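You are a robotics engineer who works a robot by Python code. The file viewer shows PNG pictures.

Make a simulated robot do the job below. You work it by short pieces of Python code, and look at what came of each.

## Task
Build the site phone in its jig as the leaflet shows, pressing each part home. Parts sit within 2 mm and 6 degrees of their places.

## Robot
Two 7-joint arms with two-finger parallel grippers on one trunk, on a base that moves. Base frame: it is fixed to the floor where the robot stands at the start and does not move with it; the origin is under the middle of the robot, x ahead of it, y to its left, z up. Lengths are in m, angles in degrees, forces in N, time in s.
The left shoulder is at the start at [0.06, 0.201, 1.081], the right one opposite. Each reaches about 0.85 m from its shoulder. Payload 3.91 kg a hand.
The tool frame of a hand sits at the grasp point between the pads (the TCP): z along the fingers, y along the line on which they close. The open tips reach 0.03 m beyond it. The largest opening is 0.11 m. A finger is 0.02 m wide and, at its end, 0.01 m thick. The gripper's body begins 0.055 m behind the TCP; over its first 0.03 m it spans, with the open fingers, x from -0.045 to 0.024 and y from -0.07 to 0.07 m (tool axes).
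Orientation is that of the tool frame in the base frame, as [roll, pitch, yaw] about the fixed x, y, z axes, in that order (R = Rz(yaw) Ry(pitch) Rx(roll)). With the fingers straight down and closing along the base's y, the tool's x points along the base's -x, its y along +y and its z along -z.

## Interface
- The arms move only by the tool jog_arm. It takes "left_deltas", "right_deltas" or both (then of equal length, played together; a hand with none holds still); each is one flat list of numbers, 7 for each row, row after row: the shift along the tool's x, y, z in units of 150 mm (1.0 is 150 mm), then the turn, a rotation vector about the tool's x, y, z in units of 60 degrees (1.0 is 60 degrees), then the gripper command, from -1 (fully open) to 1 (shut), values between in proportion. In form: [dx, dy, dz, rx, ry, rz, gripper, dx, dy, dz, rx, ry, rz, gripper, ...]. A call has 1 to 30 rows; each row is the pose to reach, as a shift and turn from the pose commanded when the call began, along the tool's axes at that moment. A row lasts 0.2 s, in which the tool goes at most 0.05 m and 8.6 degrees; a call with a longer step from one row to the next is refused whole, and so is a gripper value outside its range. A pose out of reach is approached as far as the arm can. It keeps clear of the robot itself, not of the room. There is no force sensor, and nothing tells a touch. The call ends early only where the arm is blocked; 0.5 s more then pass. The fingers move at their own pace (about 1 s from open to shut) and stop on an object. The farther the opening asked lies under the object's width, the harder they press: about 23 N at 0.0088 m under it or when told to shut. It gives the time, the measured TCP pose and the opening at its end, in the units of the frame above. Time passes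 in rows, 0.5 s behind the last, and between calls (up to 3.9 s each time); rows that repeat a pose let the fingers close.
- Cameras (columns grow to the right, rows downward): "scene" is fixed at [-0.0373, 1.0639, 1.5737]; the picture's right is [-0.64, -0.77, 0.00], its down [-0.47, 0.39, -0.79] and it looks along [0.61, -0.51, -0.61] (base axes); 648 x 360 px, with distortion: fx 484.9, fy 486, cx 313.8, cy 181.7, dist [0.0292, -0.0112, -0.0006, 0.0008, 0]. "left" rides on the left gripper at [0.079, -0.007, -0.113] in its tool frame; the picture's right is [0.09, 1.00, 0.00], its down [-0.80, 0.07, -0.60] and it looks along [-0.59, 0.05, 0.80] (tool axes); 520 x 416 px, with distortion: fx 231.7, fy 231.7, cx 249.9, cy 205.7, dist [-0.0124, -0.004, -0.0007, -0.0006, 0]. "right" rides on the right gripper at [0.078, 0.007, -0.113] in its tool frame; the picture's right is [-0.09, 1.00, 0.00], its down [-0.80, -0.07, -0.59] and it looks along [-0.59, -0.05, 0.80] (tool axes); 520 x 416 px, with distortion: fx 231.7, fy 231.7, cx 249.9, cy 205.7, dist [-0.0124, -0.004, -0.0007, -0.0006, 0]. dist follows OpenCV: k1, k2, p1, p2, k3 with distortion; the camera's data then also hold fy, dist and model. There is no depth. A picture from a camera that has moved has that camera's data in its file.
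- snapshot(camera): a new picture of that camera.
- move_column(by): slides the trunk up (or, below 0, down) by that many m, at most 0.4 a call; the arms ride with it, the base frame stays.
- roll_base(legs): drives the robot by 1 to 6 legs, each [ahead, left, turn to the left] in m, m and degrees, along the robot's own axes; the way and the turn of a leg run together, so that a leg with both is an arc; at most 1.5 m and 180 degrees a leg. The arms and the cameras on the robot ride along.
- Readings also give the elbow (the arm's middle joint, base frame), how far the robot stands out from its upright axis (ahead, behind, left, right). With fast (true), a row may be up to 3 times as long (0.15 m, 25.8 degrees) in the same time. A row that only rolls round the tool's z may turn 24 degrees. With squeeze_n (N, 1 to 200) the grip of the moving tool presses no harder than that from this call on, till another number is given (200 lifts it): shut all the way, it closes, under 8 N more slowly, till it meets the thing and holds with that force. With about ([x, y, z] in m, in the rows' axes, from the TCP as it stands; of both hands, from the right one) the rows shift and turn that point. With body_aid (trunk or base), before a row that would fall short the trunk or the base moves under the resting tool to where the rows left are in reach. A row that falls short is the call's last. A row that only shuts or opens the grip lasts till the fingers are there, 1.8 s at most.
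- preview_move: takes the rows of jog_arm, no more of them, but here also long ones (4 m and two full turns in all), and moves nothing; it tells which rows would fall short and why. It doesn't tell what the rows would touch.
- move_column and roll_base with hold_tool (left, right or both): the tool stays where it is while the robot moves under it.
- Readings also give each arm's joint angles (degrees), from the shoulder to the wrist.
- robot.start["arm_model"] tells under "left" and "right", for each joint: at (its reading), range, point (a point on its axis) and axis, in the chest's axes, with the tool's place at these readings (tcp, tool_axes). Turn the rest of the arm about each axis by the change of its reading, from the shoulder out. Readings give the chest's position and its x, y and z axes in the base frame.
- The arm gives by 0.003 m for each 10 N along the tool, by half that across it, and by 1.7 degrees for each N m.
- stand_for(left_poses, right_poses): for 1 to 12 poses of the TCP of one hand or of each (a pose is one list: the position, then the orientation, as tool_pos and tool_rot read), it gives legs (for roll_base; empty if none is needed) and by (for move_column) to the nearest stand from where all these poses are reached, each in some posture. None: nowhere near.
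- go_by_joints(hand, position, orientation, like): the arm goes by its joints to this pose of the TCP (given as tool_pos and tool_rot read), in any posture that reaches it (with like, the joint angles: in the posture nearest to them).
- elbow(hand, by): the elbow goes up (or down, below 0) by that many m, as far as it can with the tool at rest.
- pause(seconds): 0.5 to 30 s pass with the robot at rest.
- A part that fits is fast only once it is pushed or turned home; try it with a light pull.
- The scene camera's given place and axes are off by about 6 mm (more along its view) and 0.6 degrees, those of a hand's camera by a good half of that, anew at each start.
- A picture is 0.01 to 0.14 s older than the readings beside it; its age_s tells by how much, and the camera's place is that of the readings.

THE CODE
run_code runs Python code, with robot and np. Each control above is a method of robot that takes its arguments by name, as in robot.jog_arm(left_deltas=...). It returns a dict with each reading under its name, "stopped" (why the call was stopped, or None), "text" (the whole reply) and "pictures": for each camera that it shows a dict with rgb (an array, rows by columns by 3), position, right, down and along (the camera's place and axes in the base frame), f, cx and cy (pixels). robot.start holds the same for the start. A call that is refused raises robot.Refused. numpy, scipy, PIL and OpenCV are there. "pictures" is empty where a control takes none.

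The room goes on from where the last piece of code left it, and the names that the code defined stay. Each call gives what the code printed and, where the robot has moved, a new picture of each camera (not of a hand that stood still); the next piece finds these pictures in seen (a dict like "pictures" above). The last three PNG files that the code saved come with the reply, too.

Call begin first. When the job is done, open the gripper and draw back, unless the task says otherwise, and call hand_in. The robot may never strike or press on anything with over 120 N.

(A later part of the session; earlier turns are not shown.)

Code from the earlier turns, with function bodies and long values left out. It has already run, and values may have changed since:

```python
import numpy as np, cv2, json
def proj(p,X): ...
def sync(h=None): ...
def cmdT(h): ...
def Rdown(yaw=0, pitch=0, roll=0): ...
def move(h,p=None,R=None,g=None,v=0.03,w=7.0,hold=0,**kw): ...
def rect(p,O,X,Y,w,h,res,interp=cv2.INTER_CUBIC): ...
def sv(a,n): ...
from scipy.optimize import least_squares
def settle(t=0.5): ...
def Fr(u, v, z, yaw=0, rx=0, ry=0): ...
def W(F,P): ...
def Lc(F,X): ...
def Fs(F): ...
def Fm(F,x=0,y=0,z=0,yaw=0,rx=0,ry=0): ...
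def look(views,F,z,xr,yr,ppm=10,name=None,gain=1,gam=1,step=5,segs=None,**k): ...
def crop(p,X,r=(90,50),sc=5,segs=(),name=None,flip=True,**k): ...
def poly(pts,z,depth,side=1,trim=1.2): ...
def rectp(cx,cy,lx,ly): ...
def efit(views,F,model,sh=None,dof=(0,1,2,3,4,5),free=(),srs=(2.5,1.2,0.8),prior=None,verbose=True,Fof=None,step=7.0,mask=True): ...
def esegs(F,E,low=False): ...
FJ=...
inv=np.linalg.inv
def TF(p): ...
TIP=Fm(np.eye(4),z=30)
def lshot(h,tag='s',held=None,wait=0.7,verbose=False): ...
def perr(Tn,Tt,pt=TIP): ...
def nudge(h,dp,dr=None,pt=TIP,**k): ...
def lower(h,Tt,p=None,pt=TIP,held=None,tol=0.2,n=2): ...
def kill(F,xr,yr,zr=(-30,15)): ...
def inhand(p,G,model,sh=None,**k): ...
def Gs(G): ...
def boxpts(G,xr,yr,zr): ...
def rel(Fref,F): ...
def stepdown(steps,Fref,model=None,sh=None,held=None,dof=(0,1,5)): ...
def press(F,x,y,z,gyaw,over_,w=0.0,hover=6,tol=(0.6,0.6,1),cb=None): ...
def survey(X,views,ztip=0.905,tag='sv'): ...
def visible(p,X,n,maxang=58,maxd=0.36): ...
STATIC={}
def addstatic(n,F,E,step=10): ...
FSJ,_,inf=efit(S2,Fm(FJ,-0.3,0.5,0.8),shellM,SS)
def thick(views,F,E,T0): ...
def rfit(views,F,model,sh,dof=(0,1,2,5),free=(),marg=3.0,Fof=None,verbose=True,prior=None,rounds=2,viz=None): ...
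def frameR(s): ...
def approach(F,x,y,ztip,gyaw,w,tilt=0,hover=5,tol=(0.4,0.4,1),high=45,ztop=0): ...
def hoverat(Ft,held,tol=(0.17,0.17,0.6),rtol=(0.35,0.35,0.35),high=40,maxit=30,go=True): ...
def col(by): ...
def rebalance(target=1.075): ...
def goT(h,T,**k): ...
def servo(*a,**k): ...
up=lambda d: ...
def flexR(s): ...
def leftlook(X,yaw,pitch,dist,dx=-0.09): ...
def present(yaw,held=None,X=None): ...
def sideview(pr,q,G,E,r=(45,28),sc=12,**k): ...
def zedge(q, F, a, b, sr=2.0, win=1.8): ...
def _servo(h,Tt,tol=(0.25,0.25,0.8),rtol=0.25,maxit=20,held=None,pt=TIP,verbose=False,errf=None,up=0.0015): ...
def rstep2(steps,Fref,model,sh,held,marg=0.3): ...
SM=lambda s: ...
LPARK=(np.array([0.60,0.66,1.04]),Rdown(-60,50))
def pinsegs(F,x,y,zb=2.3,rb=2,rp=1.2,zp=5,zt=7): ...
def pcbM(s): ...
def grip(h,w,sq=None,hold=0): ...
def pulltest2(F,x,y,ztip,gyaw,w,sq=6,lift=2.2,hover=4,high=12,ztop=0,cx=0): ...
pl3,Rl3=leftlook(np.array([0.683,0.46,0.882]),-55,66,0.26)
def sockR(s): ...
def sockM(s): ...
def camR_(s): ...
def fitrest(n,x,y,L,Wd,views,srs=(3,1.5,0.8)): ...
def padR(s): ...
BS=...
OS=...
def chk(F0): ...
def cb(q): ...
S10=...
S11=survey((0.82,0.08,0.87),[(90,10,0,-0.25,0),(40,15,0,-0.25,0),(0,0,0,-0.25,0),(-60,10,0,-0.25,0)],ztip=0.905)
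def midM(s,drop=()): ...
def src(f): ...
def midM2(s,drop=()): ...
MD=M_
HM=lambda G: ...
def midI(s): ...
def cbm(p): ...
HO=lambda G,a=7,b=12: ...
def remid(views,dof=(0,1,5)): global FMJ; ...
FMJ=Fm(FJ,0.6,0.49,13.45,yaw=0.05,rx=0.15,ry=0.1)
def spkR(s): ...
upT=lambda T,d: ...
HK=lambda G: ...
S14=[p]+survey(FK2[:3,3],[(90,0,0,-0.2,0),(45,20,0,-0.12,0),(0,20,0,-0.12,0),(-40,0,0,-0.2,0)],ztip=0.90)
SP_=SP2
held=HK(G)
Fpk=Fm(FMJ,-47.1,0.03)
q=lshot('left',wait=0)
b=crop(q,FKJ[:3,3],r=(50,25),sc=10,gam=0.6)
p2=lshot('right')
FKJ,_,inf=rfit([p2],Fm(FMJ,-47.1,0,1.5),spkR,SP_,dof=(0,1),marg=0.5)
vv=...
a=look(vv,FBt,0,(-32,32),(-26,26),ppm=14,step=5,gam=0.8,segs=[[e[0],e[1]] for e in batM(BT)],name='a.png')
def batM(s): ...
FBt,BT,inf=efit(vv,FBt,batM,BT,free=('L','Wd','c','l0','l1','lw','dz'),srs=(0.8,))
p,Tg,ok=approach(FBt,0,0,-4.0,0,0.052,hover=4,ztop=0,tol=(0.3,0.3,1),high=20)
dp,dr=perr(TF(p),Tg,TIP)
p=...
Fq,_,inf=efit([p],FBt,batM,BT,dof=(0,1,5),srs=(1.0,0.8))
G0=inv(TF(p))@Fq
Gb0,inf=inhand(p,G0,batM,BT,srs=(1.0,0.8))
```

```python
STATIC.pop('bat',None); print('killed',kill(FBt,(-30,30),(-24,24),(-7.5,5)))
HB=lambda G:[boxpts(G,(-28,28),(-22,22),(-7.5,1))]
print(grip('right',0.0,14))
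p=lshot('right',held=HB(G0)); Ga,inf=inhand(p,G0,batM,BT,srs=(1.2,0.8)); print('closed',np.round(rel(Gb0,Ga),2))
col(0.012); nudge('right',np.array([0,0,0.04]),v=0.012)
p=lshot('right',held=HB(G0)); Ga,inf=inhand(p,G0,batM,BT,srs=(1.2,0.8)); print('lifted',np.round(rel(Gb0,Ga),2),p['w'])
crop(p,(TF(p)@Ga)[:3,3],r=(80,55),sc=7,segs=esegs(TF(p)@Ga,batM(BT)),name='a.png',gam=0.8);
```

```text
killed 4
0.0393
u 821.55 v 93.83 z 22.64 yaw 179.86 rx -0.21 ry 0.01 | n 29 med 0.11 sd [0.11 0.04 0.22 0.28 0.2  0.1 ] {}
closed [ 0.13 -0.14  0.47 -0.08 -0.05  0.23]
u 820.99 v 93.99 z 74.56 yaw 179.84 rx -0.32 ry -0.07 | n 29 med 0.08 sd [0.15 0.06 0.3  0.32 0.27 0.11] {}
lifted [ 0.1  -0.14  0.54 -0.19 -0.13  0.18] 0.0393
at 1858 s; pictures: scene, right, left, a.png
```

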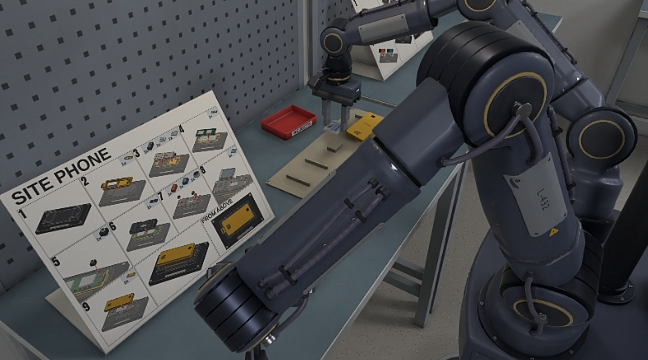

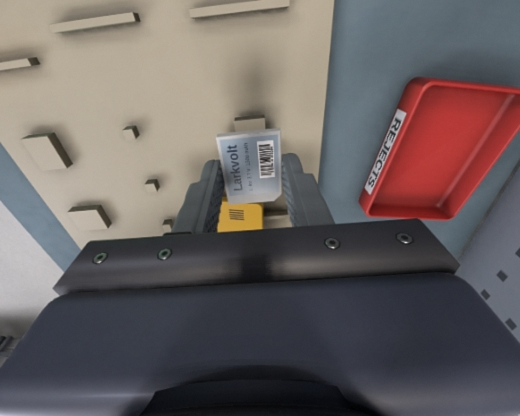

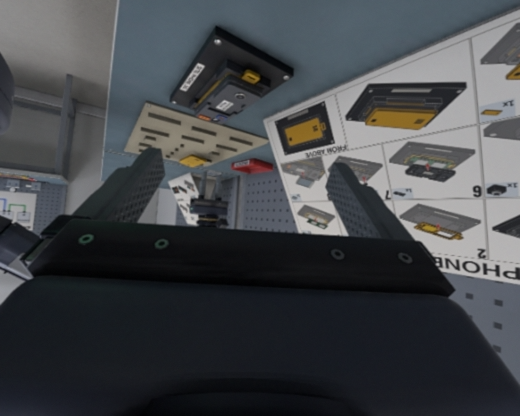

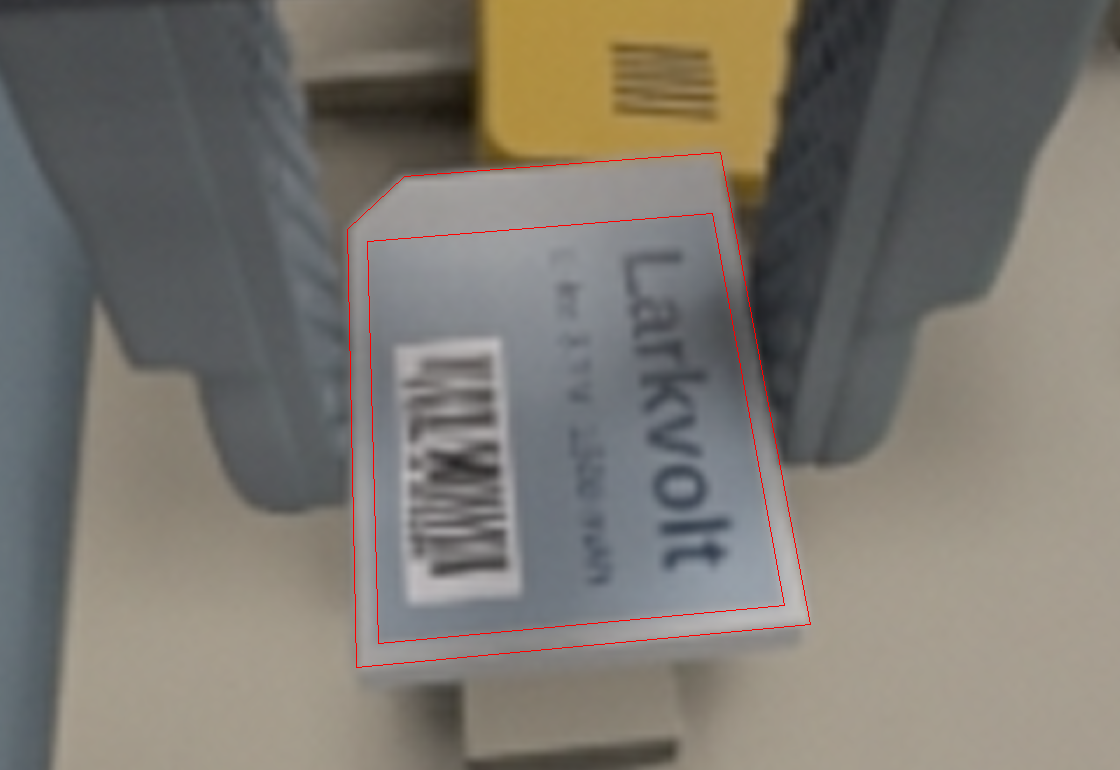

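```python
G=G0@inv(Gb0)@Ga; held=HB(G); print(Gs(G))
c,R=cmdT('right'); move('right',[0.79,0.18,0.98],R,v=0.02)
move('right',[0.72,0.30,0.99],Rdown(0),v=0.02,w=6)
goT('right',Fm(FMJ,0,20,45,yaw=-80)@inv(G),v=0.02,w=6); rebalance(); VV=[lshot('right',held=held)]
goT('right',Fm(FMJ,-4,0,30)@inv(G),v=0.02,w=6); VV.append(lshot('right',held=held)); remid(VV)
move('left',pl3,Rl3,v=0.025); sync()
Fpk=Fm(FMJ,-4.08,0)
p,ok=hoverat(Fm(Fpk,z=6.6+2.0),held,tol=(0.17,0.17,0.7),rtol=(0.35,0.35,0.22),high=12,maxit=45)
e=rel(Fpk,TF(p)@G); print(np.round(e,2))
Ga,inf=inhand(p,G,batM,BT,dof=(0,1,5),srs=(1.2,0.8)); print('slip',np.round(rel(G,Ga),2))
q=lshot('left',wait=0)
a=crop(p,(TF(p)@G)[:3,3],r=(70,55),sc=7,segs=esegs(TF(p)@G,batM(BT))+[(x,'lime') for x in esegs(FMJ,midM2(MD))],gam=0.7)
b=crop(q,(TF(p)@G)[:3,3],r=(70,30),sc=7,gam=0.6)
sv(np.vstack([a,b]),'a.png')
```

```text
in tool: [ 0.12  0.06 26.21] rot [ 0.03  0.17 -0.15]
mid in jig [-0.48  0.59 13.45  0.15  0.1   0.01] n 95 med 0.12
servo True its 2 n (19, 43) med 0.14 first [ 1.54  0.54  1.15 -0.15  0.18 -0.22] last [ 0.57  0.68 -0.13 -0.13  0.2  -0.21] sd 
servo False its 45 n (19, 46) med 0.14 first [ 0.44  0.24 -1.12 -0.13  0.2  -0.2 ] last [-0.01  0.28 -0.32  0.14 -0.09 -0.19] sd [0.53 0.42 0.63 0.11 0.09 0.13]
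[ 0.28  0.02  8.92 -0.09 -0.14  0.19]
u 683.49 v 454.04 z 46.83 yaw -0.41 rx 0.06 ry -0.04 | n 28 med 0.10 sd [0.02 0.05 0.12] {}
slip [-0.   -0.16 -0.    0.    0.   -0.1 ]
at 1941 s; pictures: scene, right, left, a.png
```

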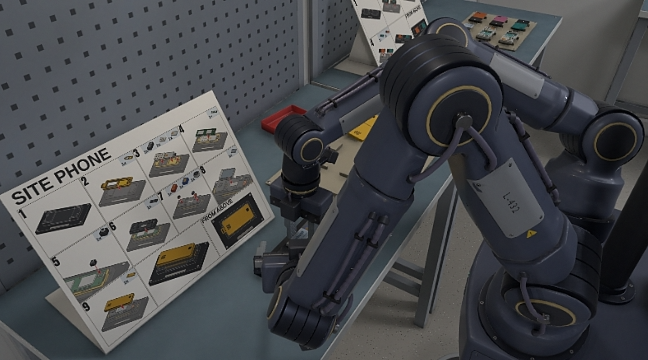

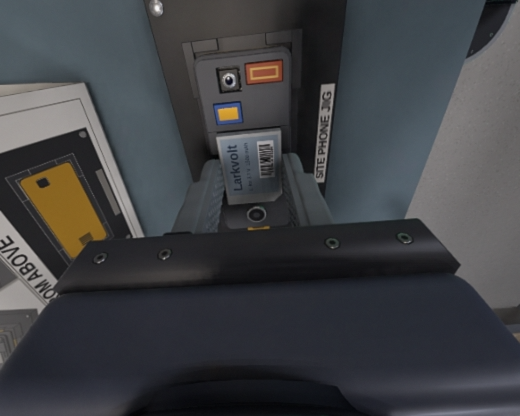

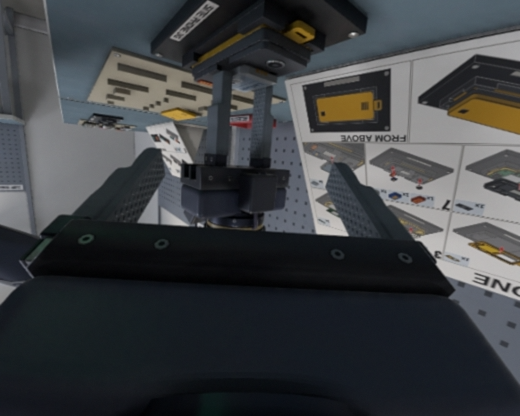

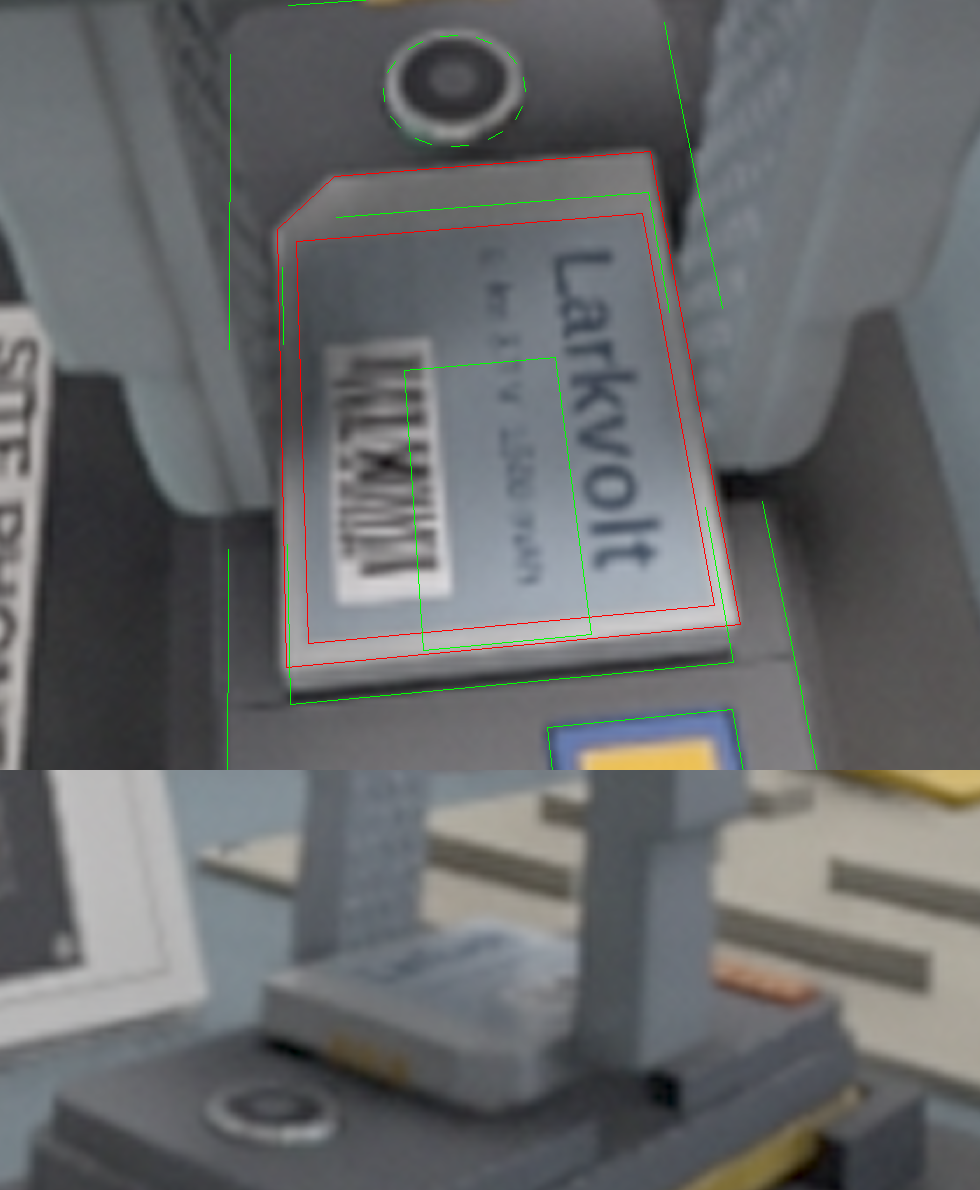

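```python
p=stepdown([4.2],Fpk,batM,BT,held=held,dof=(0,1,4,5)); q=lshot('left',wait=0)
a=crop(p,(TF(p)@G)[:3,3],r=(70,55),sc=7,segs=esegs(TF(p)@G,batM(BT)),gam=0.7)
b=crop(q,(TF(p)@G)[:3,3],r=(70,30),sc=7,gam=0.6)
sv(np.vstack([a,b]),'a.png')
```

```text
down 4.2 [-0.25  0.12  4.6  -0.1  -0.13  0.19] n (19, 50) w 0.0393  slip [ 0.13 -0.23  0.45  0.15] med 0.09 n 30
at 1943 s; pictures: scene, right, left, a.png
```

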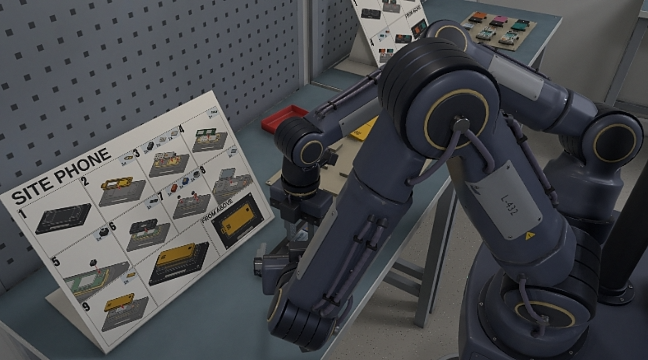

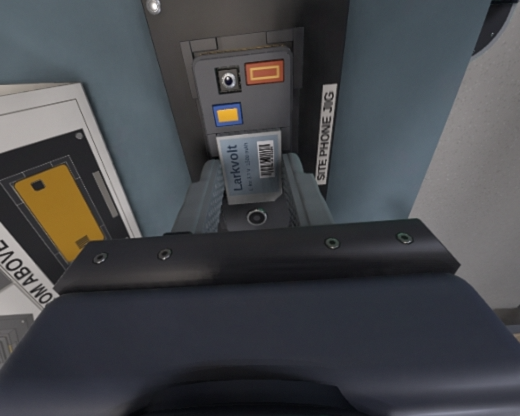

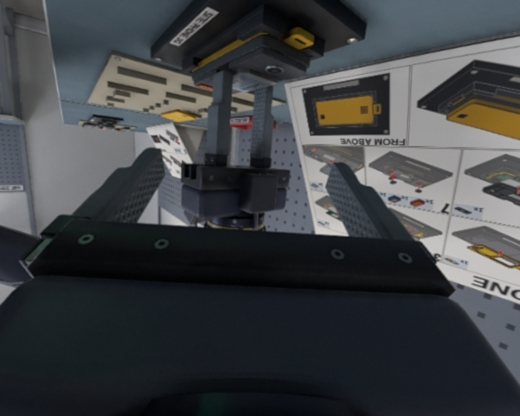

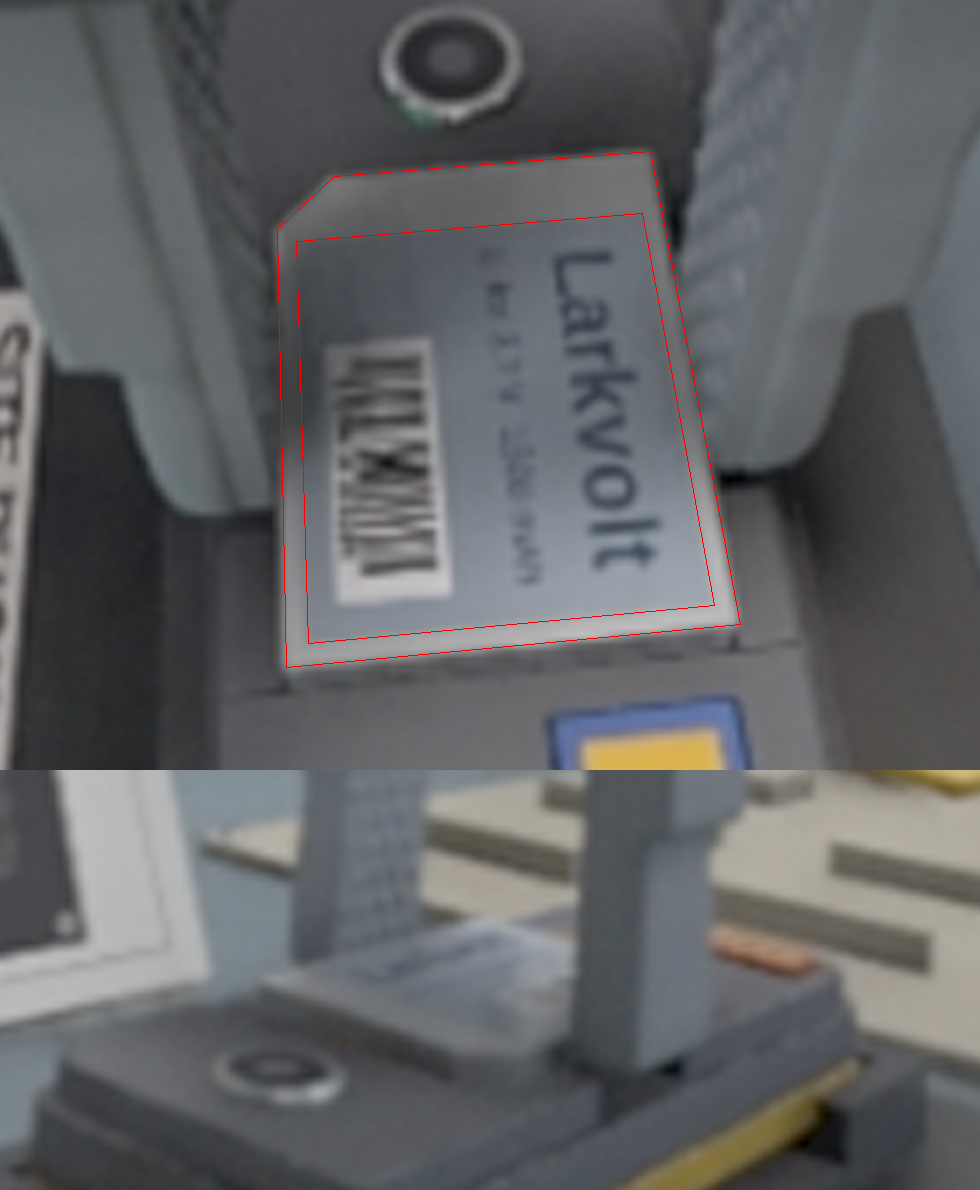

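```python
p=stepdown([2.2,1.3],Fpk,batM,BT,held=held,dof=(0,1,4,5))
e=rel(Fpk,TF(p)@G)
print(grip('right',0.047)); col(0.014); DROP=['or','blue','spk','bat']
nudge('right',np.array([0,0,0.008]),v=0.012,g=0.07); settle(1.0); p2=lshot('right'); q=lshot('left',wait=0)
remid([p2])
FBJ,_,inf=efit([p2,q],Fm(FMJ,-4.08,0,2.0),batM,BT,srs=(1.5,0.8)); print(np.round(rel(FMJ,FBJ),2))
a=crop(p2,FBJ[:3,3],r=(70,55),sc=7,gam=0.7)
b=crop(q,FBJ[:3,3],r=(70,30),sc=7,gam=0.6)
sv(np.vstack([a,b]),'a.png')
```

```text
down 2.2 [-0.03 -0.42  2.85 -0.21 -0.16  0.24] n (19, 43) w 0.0393  slip [ 0.07 -0.22  0.29  0.05] med 0.08 n 31
down 3.5 [-0.01  0.15  1.87 -0.2  -0.15  0.21] n (19, 45) w 0.0393  slip [ 0.03 -0.13  0.11 -0.05] med 0.07 n 28
0.0474
mid in jig [-1.21  0.28 13.45  0.15  0.1  -0.43] n 37 med 0.17
u 683.29 v 454.79 z 39.89 yaw -0.86 rx 0.18 ry -0.25 | n 72 med 0.16 sd [0.03 0.03 0.03 0.14 0.08 0.09] {}
[-3.81 -0.08  1.98  0.03 -0.35  0.07]
at 1951 s; pictures: scene, right, left, a.png
```

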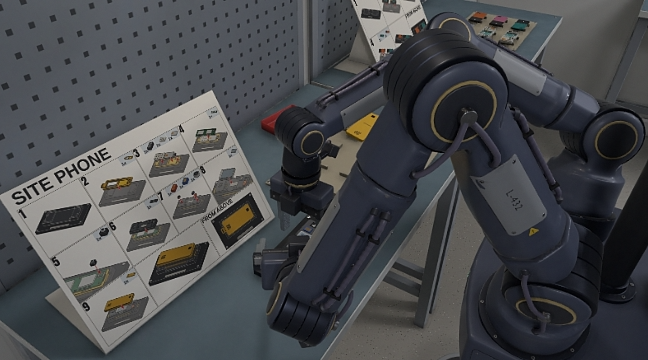

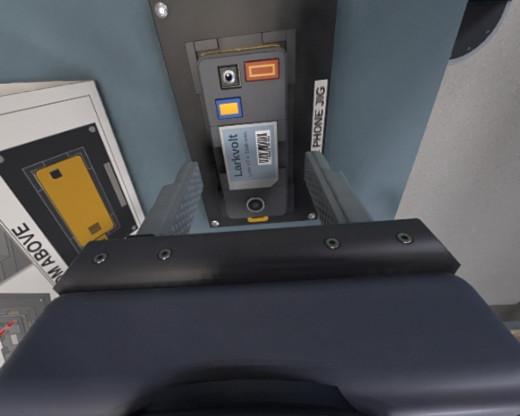

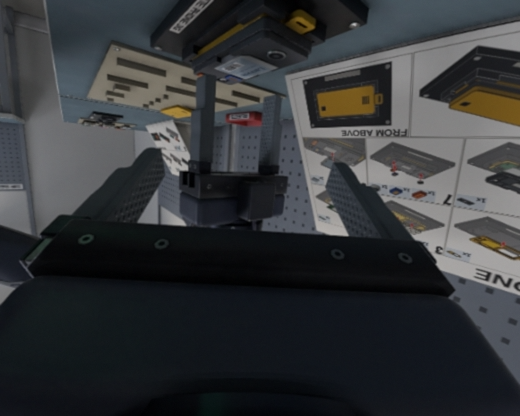

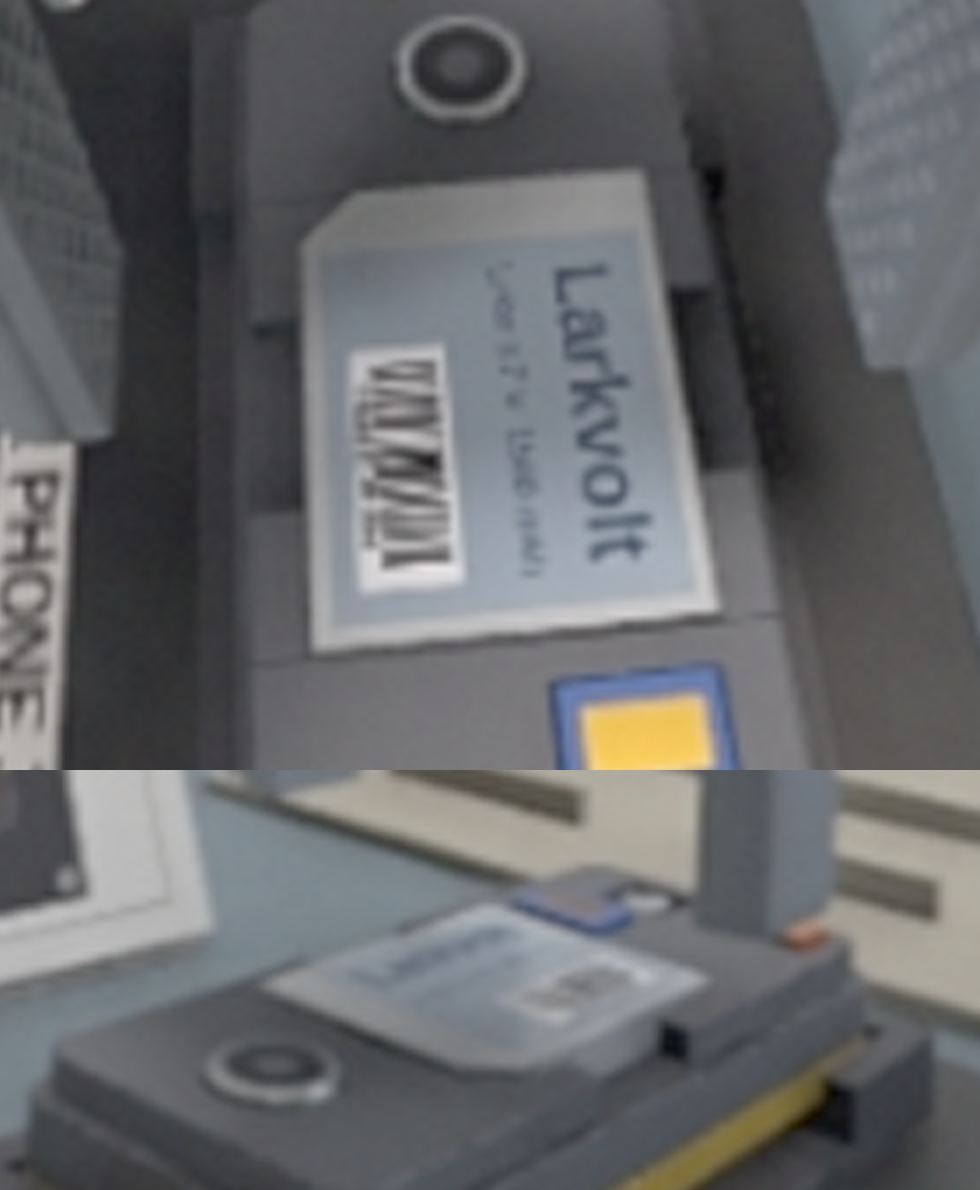

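```python
addstatic('bat',FBJ,batM(BT)); STATIC.pop('mid'); STATIC.pop('bat')
move('right',g=0.0,squeeze_n=20,hold=3); settle(1.0)
p=press(FMJ,-4,0,2.0-0.4,0,[0.5,3,7,13])
col(0.008); rebalance(); grip('right',0.05); p2=lshot('right'); q=lshot('left',wait=0)
remid([p2]); STATIC.pop('mid')
FBJ,_,inf=efit([p2,q],Fm(FMJ,-4.08,0,2.0),batM,BT,srs=(1.5,0.8)); print(np.round(rel(FMJ,FBJ),2))
out=pulltest2(FBJ,0,0,-2.2,0,0.047,sq=7,lift=2.2,hover=3,high=6,ztop=0,cx=-10)
```

```text
servo True its 1 n (24, 33) med 0.10 first [ 1.41  0.88 -2.09 -0.05  0.02 -0.13] last [ 0.27  0.12  0.51 -0.07  0.02 -0.13] sd 
 aim 0.5 under: tip [-4.63 -0.12  1.41] force ~1 N n (23, 34) tilt [ 0.17 -0.19 -0.07]
 aim 3.0 under: tip [-4.66 -0.25  1.31] force ~9 N n (23, 34) tilt [ 0.26 -0.13 -0.03]
 aim 7.0 under: tip [-4.68 -0.35  1.16] force ~22 N n (24, 34) tilt [ 0.31 -0.13 -0.  ]
 aim 13.0 under: tip [-4.7  -0.28  1.03] force ~41 N n (24, 34) tilt [ 0.33 -0.22 -0.03]
mid in jig [-1.09  0.14 13.45  0.15  0.1  -0.29] n 30 med 0.09
u 683.31 v 454.71 z 39.80 yaw -0.89 rx 0.15 ry -0.15 | n 73 med 0.17 sd [0.03 0.03 0.03 0.15 0.08 0.08] {}
[-3.85  0.08  1.89 -0.   -0.25 -0.1 ]
servo True its 1 n (18, 23) med 0.10 first [-1.1   0.65 -0.09 -0.15 -0.13  0.42] last [-0.45  0.03 -0.16 -0.15 -0.11 -0.06] sd 
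servo True its 2 n (19, 23) med 0.09 first [-0.08 -1.23 -0.33 -0.19 -0.12 -0.07] last [ 0.13  0.27 -0.79 -0.15 -0.1  -0.05] sd 
lowered: err [0.05 0.33 0.01] [-0.16 -0.13 -0.06] n (18, 22)
grip 0.0396
  tip [ 0.25  0.21 -1.62] shell in jig [-0.85  0.48  0.87  0.04 -0.3  -0.04] w 0.0396 34 0.19 (5, 55)
  tip [ 0.51 -0.36  0.15] shell in jig [-0.71  0.46  0.93  0.04 -0.38 -0.23] w 0.0129 35 0.15 (5, 52)
  tip [ 0.16 -0.36 -0.52] shell in jig [-1.18 -0.83  2.12  0.04  0.2   1.36] w 0.0004 35 0.24 (5, 54)
at 1990 s; pictures: scene, right, pull.png
```

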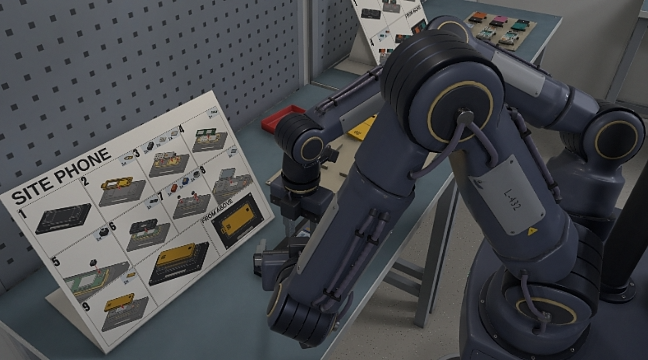

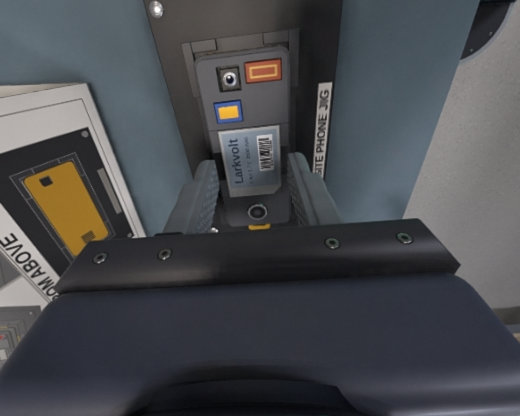

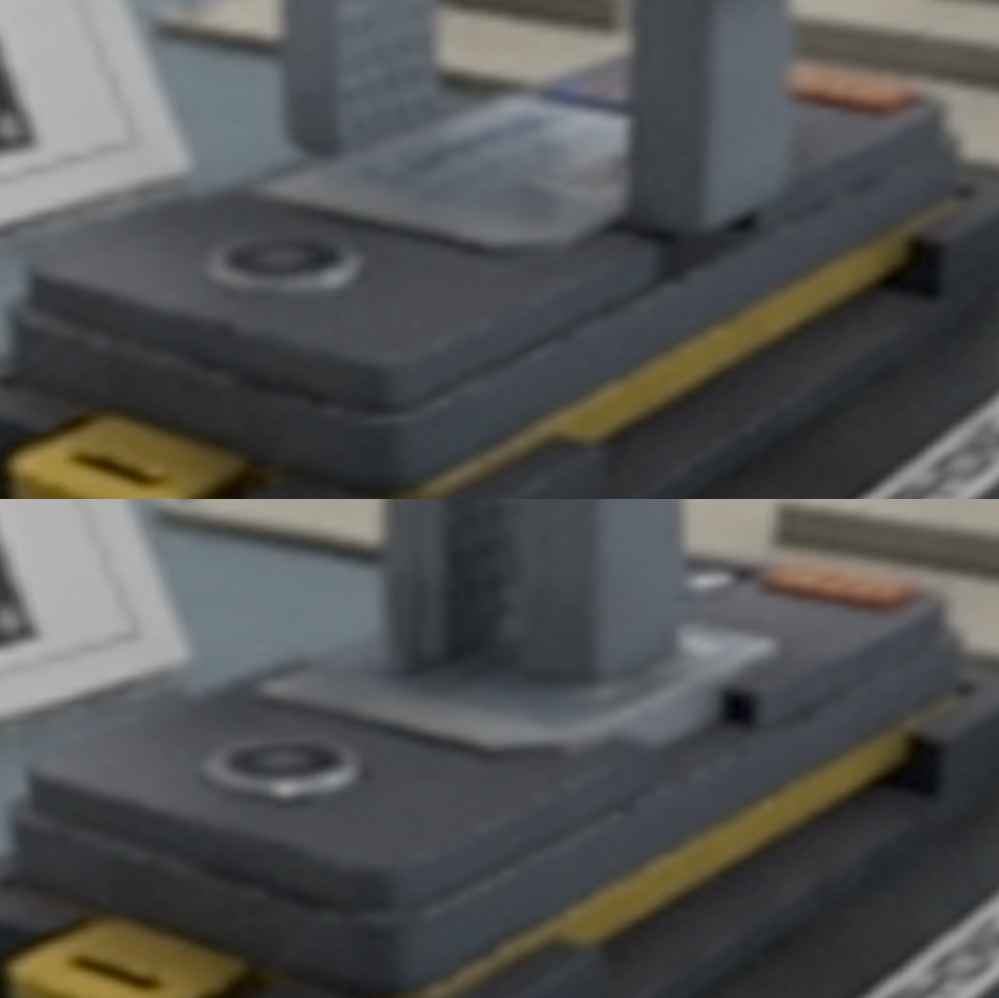

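```python
p2=lshot('right'); q=lshot('left',wait=0); remid([p2,q]); STATIC.pop('mid')
FBJ,_,inf=efit([p2,q],Fm(FMJ,-4.08,0,2.0),batM,BT,srs=(1.5,0.8)); print(np.round(rel(FMJ,FBJ),2),'in jig',np.round(rel(FJ,FBJ),2))
Fg=Fm(FMJ,-4.0,0,1.9)
p,Tg,ok=approach(Fg,0,0,-4.6,0,0.047,hover=2,tol=(0.4,0.25,1),high=5,ztop=0)
p=lower('right',Tg,p,tol=0.5,n=1)
print(np.round(Lc(Fg,(TF(p)@TIP)[:3,3]),2))
def chkb():
    p=lshot('right'); q=lshot('left',wait=0)
    Fm_,_,i1=efit([p,q],FMJ,lambda s:midM2(s,DROP),MD,dof=(0,1,2,4,5),srs=(3,1.5,0.8),verbose=False)
    print('  tip',np.round(Lc(Fg,(TF(p)@TIP)[:3,3]),2),'mid in jig',np.round(rel(FJ,Fm_),2),'w',p['w']); return p,q
if Lc(Fg,(TF(p)@TIP)[:3,3])[2]<-3.6:
    print(grip('right',0.0,8)); o=[chkb()]; col(0.0022); o.append(chkb()); col(-0.0024); o.append(chkb())
    grip('right',0.047); col(0.01); move('right',squeeze_n=20)
    def al(q):
        c=W(FSJ,[-10,0,4]); z=q['position']-c; z/=np.linalg.norm(z); X=np.cross([0,0,1.],z); X/=np.linalg.norm(X); Y=np.cross(X,z)
        return rect(q,c-X*0.06-Y*0.035,X,Y,0.12,0.06,0.00012)
    sv(255*(np.vstack([al(q) for p,q in o[:2]])/255.)**0.7,'pull.png')
```

```text
mid in jig [-0.56 -0.68 13.45  0.15  0.1   0.36] n 46 med 0.19
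u 682.44 v 454.23 z 39.79 yaw -0.35 rx 0.98 ry 0.16 | n 63 med 0.11 sd [0.03 0.03 0.04 0.16 0.08 0.09] {}
[-3.9   0.08  1.88  0.83  0.06 -0.22] in jig [-4.45 -0.63 15.34  0.98  0.16  0.14]
servo True its 0 n (18, 23) med 0.11 first [-0.85  0.49 -1.14  0.06  0.31  0.21] last [-0.85  0.49 -1.14  0.06  0.31  0.21] sd 
servo True its 2 n (19, 23) med 0.07 first [-0.36  0.02 -1.29 -0.01  0.31  0.2 ] last [ 0.21 -0.02  0.38  0.13  0.25  0.21] sd 
lowered: err [ 0.09  0.39 -0.58] [0.11 0.26 0.21] n (16, 21)
[ 0.39 -0.09 -4.02]
0.0395
  tip [ 0.18  0.11 -4.56] mid in jig [-0.61 -0.47 13.74  0.15  0.07 -0.11] w 0.0395
  tip [ 0.51  0.11 -3.03] mid in jig [-0.35 -0.28 15.06  0.15  0.12 -0.26] w 0.0395
  tip [ 0.34  0.11 -4.55] mid in jig [-0.48 -0.39 13.62  0.15  0.11 -0.15] w 0.0395
at 2007 s; pictures: scene, left, pull.png
```

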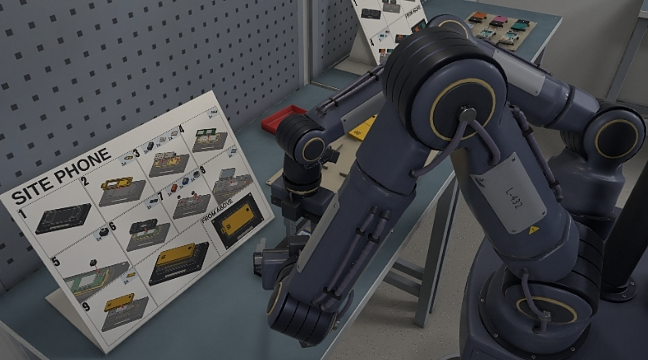

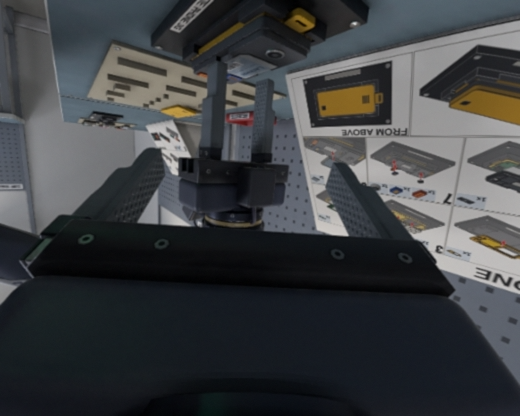

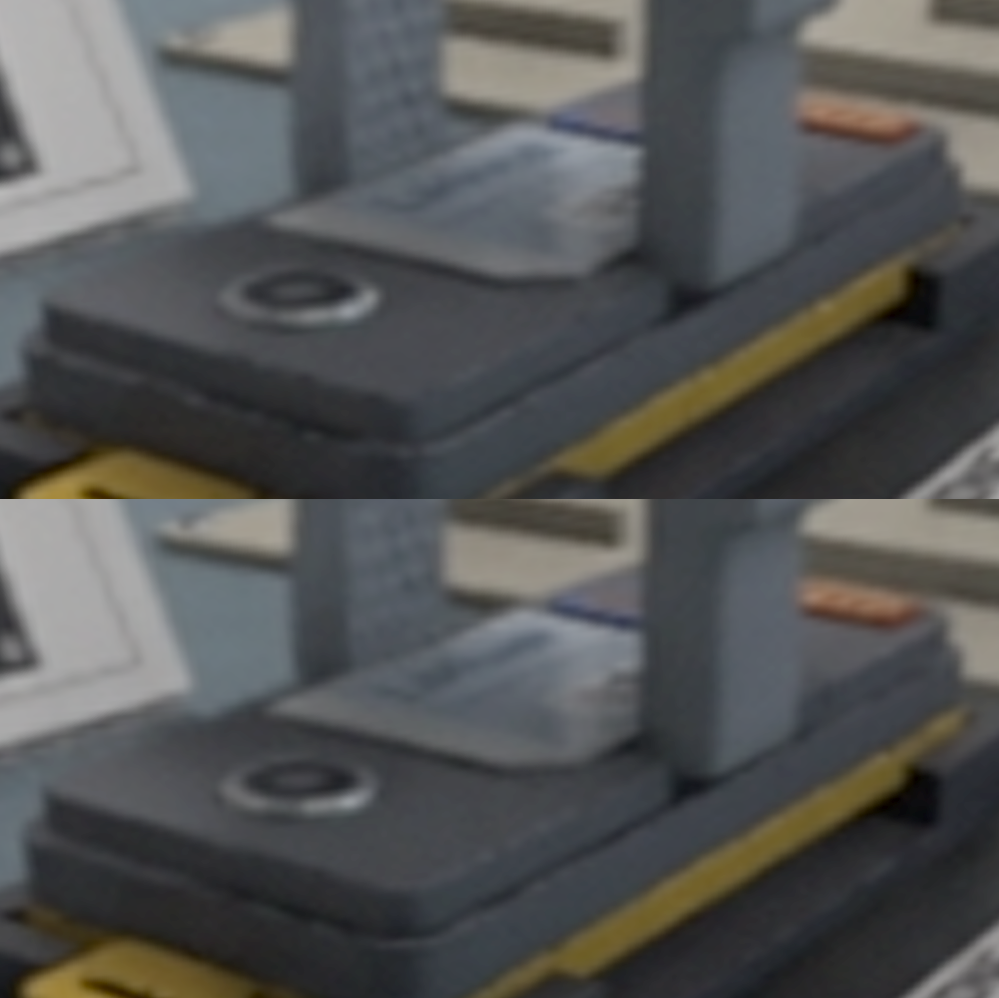

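```python
move('right',g=0.0,squeeze_n=20,hold=3); settle(1.0)
p=press(FMJ,-4,0,1.9-0.4,0,[0.5,9])
col(0.012); nudge('right',np.array([0,0,0.03]),v=0.015,g=0.1)
move('left',LPARK[0],LPARK[1],v=0.025); rebalance()
S15=survey(W(FMJ,[0,0,0]),[(90,0,0,-0.2,0),(50,20,0,-0.12,0),(0,0,0,-0.25,0),(0,25,0,-0.1,0),(-45,20,0,-0.12,0)],ztip=0.908)
F_,_,inf=efit(S15,FMJ,lambda s:midM2(s,DROP),MD); print('mid',np.round(rel(FJ,F_),2))
F2_,_,inf=efit(S15,Fm(F_,-4,0,1.9),batM,BT); print('bat',np.round(rel(F_,F2_),2))
for nm,x,y,mo,sh in(('or',53,-12,frameR,OS),('blue',33,11,padR,BS),('spk',-47,0,spkR,SP_)):
    Fq,_,inf=rfit(S15,Fm(F_,x,y,1.5),mo,sh,dof=(0,1,2,3,4) if nm=='spk' else (0,1,2,3,4,5),marg=0.3,verbose=False); print(nm,np.round(rel(F_,Fq),2))
a=look(S15,F_,1,(-75,70),(-35,35),ppm=9,name='a.png',step=10,gam=0.7)
move('right',[0.72,0.2,0.99],Rdown(0),v=0.025); rebalance()
XC=np.array([0.80,-0.03,0.868])
S16=survey(XC,[(0,0,0,-0.25,0),(0,25,0,-0.1,0),(45,15,0,-0.15,0),(90,0,0,-0.25,0),(90,25,0,-0.12,0),(-45,15,0,-0.15,0),(-85,10,0,-0.2,0)],ztip=0.905)
ims=[crop(p,XC,r=(125,90),sc=2,gam=0.8) for p in S16]
while len(ims)<9: ims.append(ims[0]*0)
sv(np.vstack([np.hstack(ims[:3]),np.hstack(ims[3:6]),np.hstack(ims[6:9])]),'cov.png')
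```

```text
servo True its 1 n (23, 34) med 0.11 first [-0.54 -0.46 -1.02  0.17  0.23  0.19] last [-0.59 -0.15 -0.76  0.18  0.23  0.19] sd 
 aim 0.5 under: tip [-4.36  1.11  1.41] force ~1 N n (25, 34) tilt [0.24 0.12 0.2 ]
 aim 9.0 under: tip [-4.39  1.27  1.42] force ~30 N n (25, 33) tilt [0.2  0.08 0.17]
survey [((24, 39), 0.09), ((9, 23), 0.15), ((2, 49), 0.09), ((6, 37), 0.08), ((9, 35), 0.08)] [-43.9, 68.4, 1.2, 62.4, -38.2, 69.1, 107.0]
u 682.52 v 450.13 z 38.21 yaw -0.26 rx 0.25 ry -0.03 | n 136 med 0.21 sd [0.03 0.02 0.03 0.1  0.06 0.03] {}
mid [-0.35 -0.52 13.76  0.25 -0.03  0.24]
u 682.44 v 454.10 z 39.92 yaw -0.24 rx 0.67 ry -0.16 | n 205 med 0.12 sd [0.01 0.01 0.02 0.07 0.06 0.03] {}
bat [-3.97 -0.09  1.71  0.41 -0.13  0.02]
or [ 53.05 -11.88   1.28   0.05  -3.59  -0.33]
blue [33.03 11.    1.37  0.5  -0.15  0.46]
spk [-46.89  -0.18   1.17  -0.67  -0.21   0.  ]
survey [((4, 13), 0.06), ((3, 17), 0.07), ((1, 28), 0.03), ((2, 31), 0.09), ((0, 44), 0.06), ((2, 19), 0.03), ((4, 22), 0.07)] [1.7, 48.4, -10.8, 67.3, -24.6, 61.8, 87.1]
at 2057 s; pictures: scene, right, left, a.png, cov.png
```

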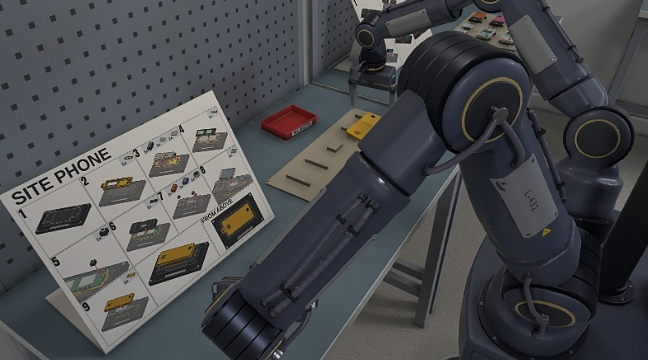

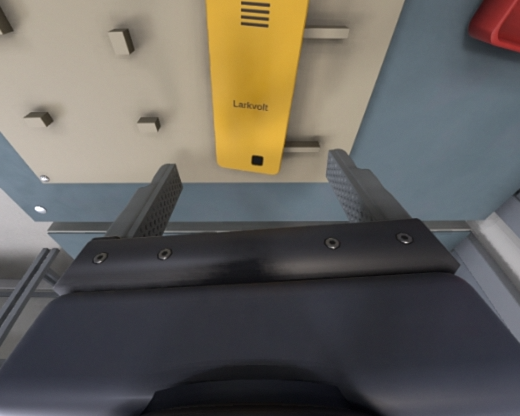

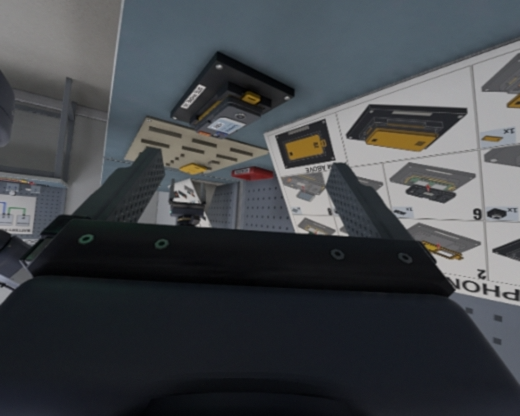

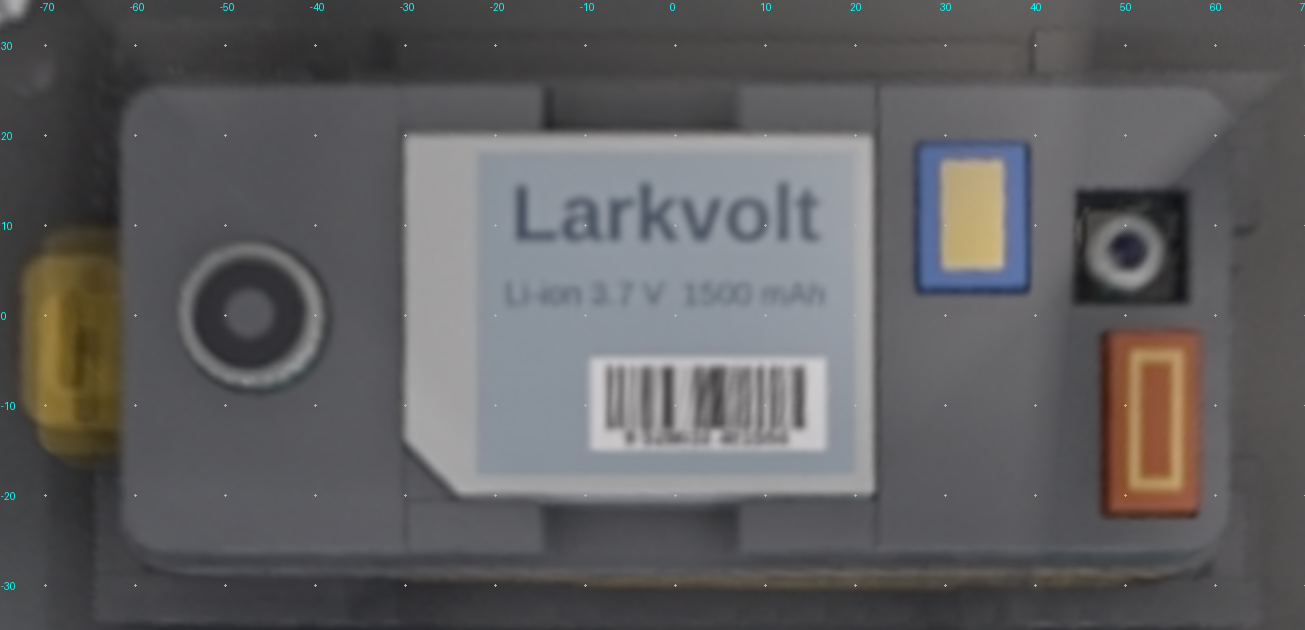

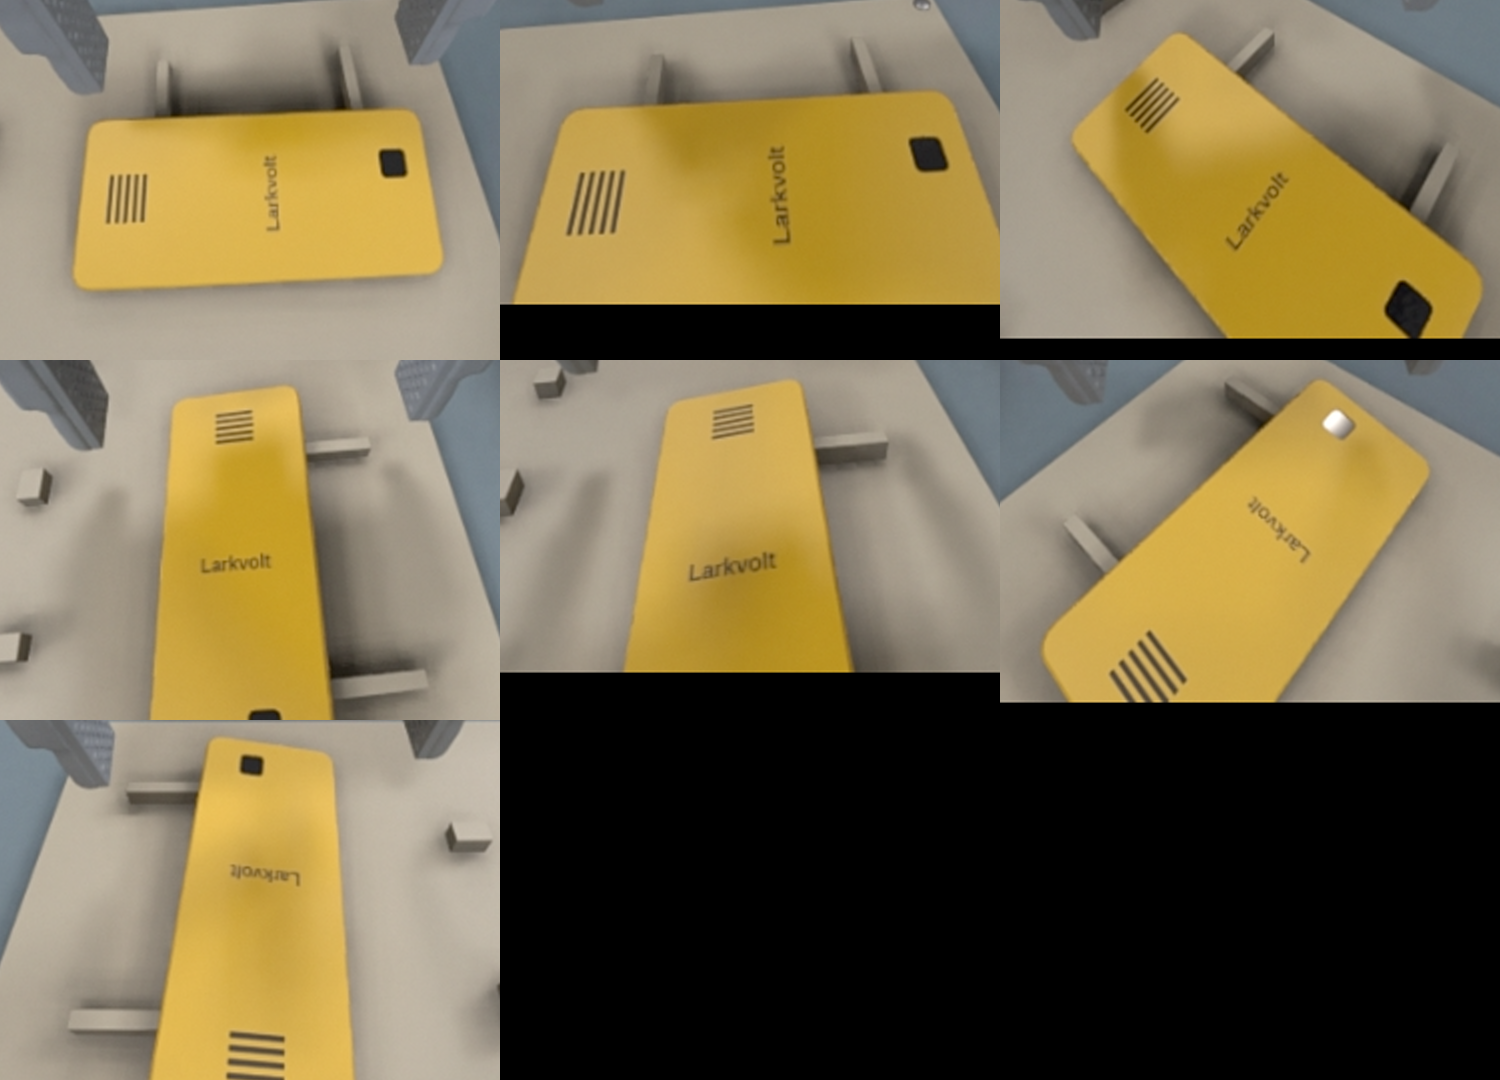

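```python
FMJ=Fm(FJ,-0.35,-0.52,13.6,yaw=0.24,rx=0.2,ry=0.05); FBJ=F2_
def cuv(p,x,y): c=np.round(proj(p,XC)); return np.array([c[0]+125-(x+0.5)/2-0.5,c[1]+90-(y+0.5)/2-0.5])
def tri(obs):
    f=least_squares(lambda X:np.concatenate([proj(S16[i],X)-cuv(S16[i],x%500,y%360) for i,x,y in obs]),XC); print(np.round(f.x,4),np.round(f.fun,1)); return f.x
Xw=tri([(0,392,163),(1,928,154),(2,1408,309),(5,1338,424),(6,251,765)])
Xg=tri([(0,126,198),(1,597,203),(2,1152,105),(3,234,427),(4,733,421)])
Xl=tri([(0,272,193),(1,780,195),(2,1257,211),(3,236,564),(4,732,567),(5,1278,530),(6,265,875)])
ex=(Xl-Xg); ex/=np.linalg.norm(ex); d=Xw-Xg; print('along',d@ex*1000,'across',np.linalg.norm(d-(d@ex)*ex)*1000, 'label at',(Xl-Xg)@ex*1000)
yaw=np.degrees(np.arctan2(ex[0],-ex[1])); c0=Xg+ex*0.047
FC=Fr(c0[0]*1000,c0[1]*1000,(c0[2]-0.85)*1000,yaw,15,0); print(Fs(FC))
VC=S16+[x for x in S11 if visible(x,FC[:3,3],FC[:3,2],55,0.24) and 0<proj(x,FC[:3,3])[1]<215]
FC,CS,inf=efit(VC,FC,lambda s:poly(rectp(0,0,s['L'],s['Wd']),0,s['T'],1,trim=7),dict(L=128,Wd=56,T=7),srs=(4,2.5,1.2))
a=look(VC,FC,0,(-72,72),(-36,36),ppm=9,name='a.png',step=10,gam=0.9)
```

```text
[ 0.8002 -0.0844  0.8699] [-0.   0.3  0.2 -0.   0.2 -0.3 -0.1  0.   0.3  0.2]
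[0.7975 0.0142 0.8685] [-0.4  0.3  0.6  0.3  0.2  0.1  0.3  0.1  0.2 -0.7]
[ 0.7944 -0.0382  0.8683] [ 0.4  0.3  0.8  0.3 -0.1  0.1  0.7  0.1  0.6 -1.   0.3  0.4  0.1  0.1]
along 98.28084956223603 across 8.680191069657932 label at 52.4815570186103
u 794.72 v -32.71 z 18.33 yaw -3.40 rx 15.00 ry 0.00
u 794.91 v -32.99 z 18.11 yaw -2.99 rx 11.48 ry 0.18 | n 298 med 0.17 sd [0.02 0.01 0.02 0.1  0.04 0.01] {}
at 2057 s; pictures: a.png
```

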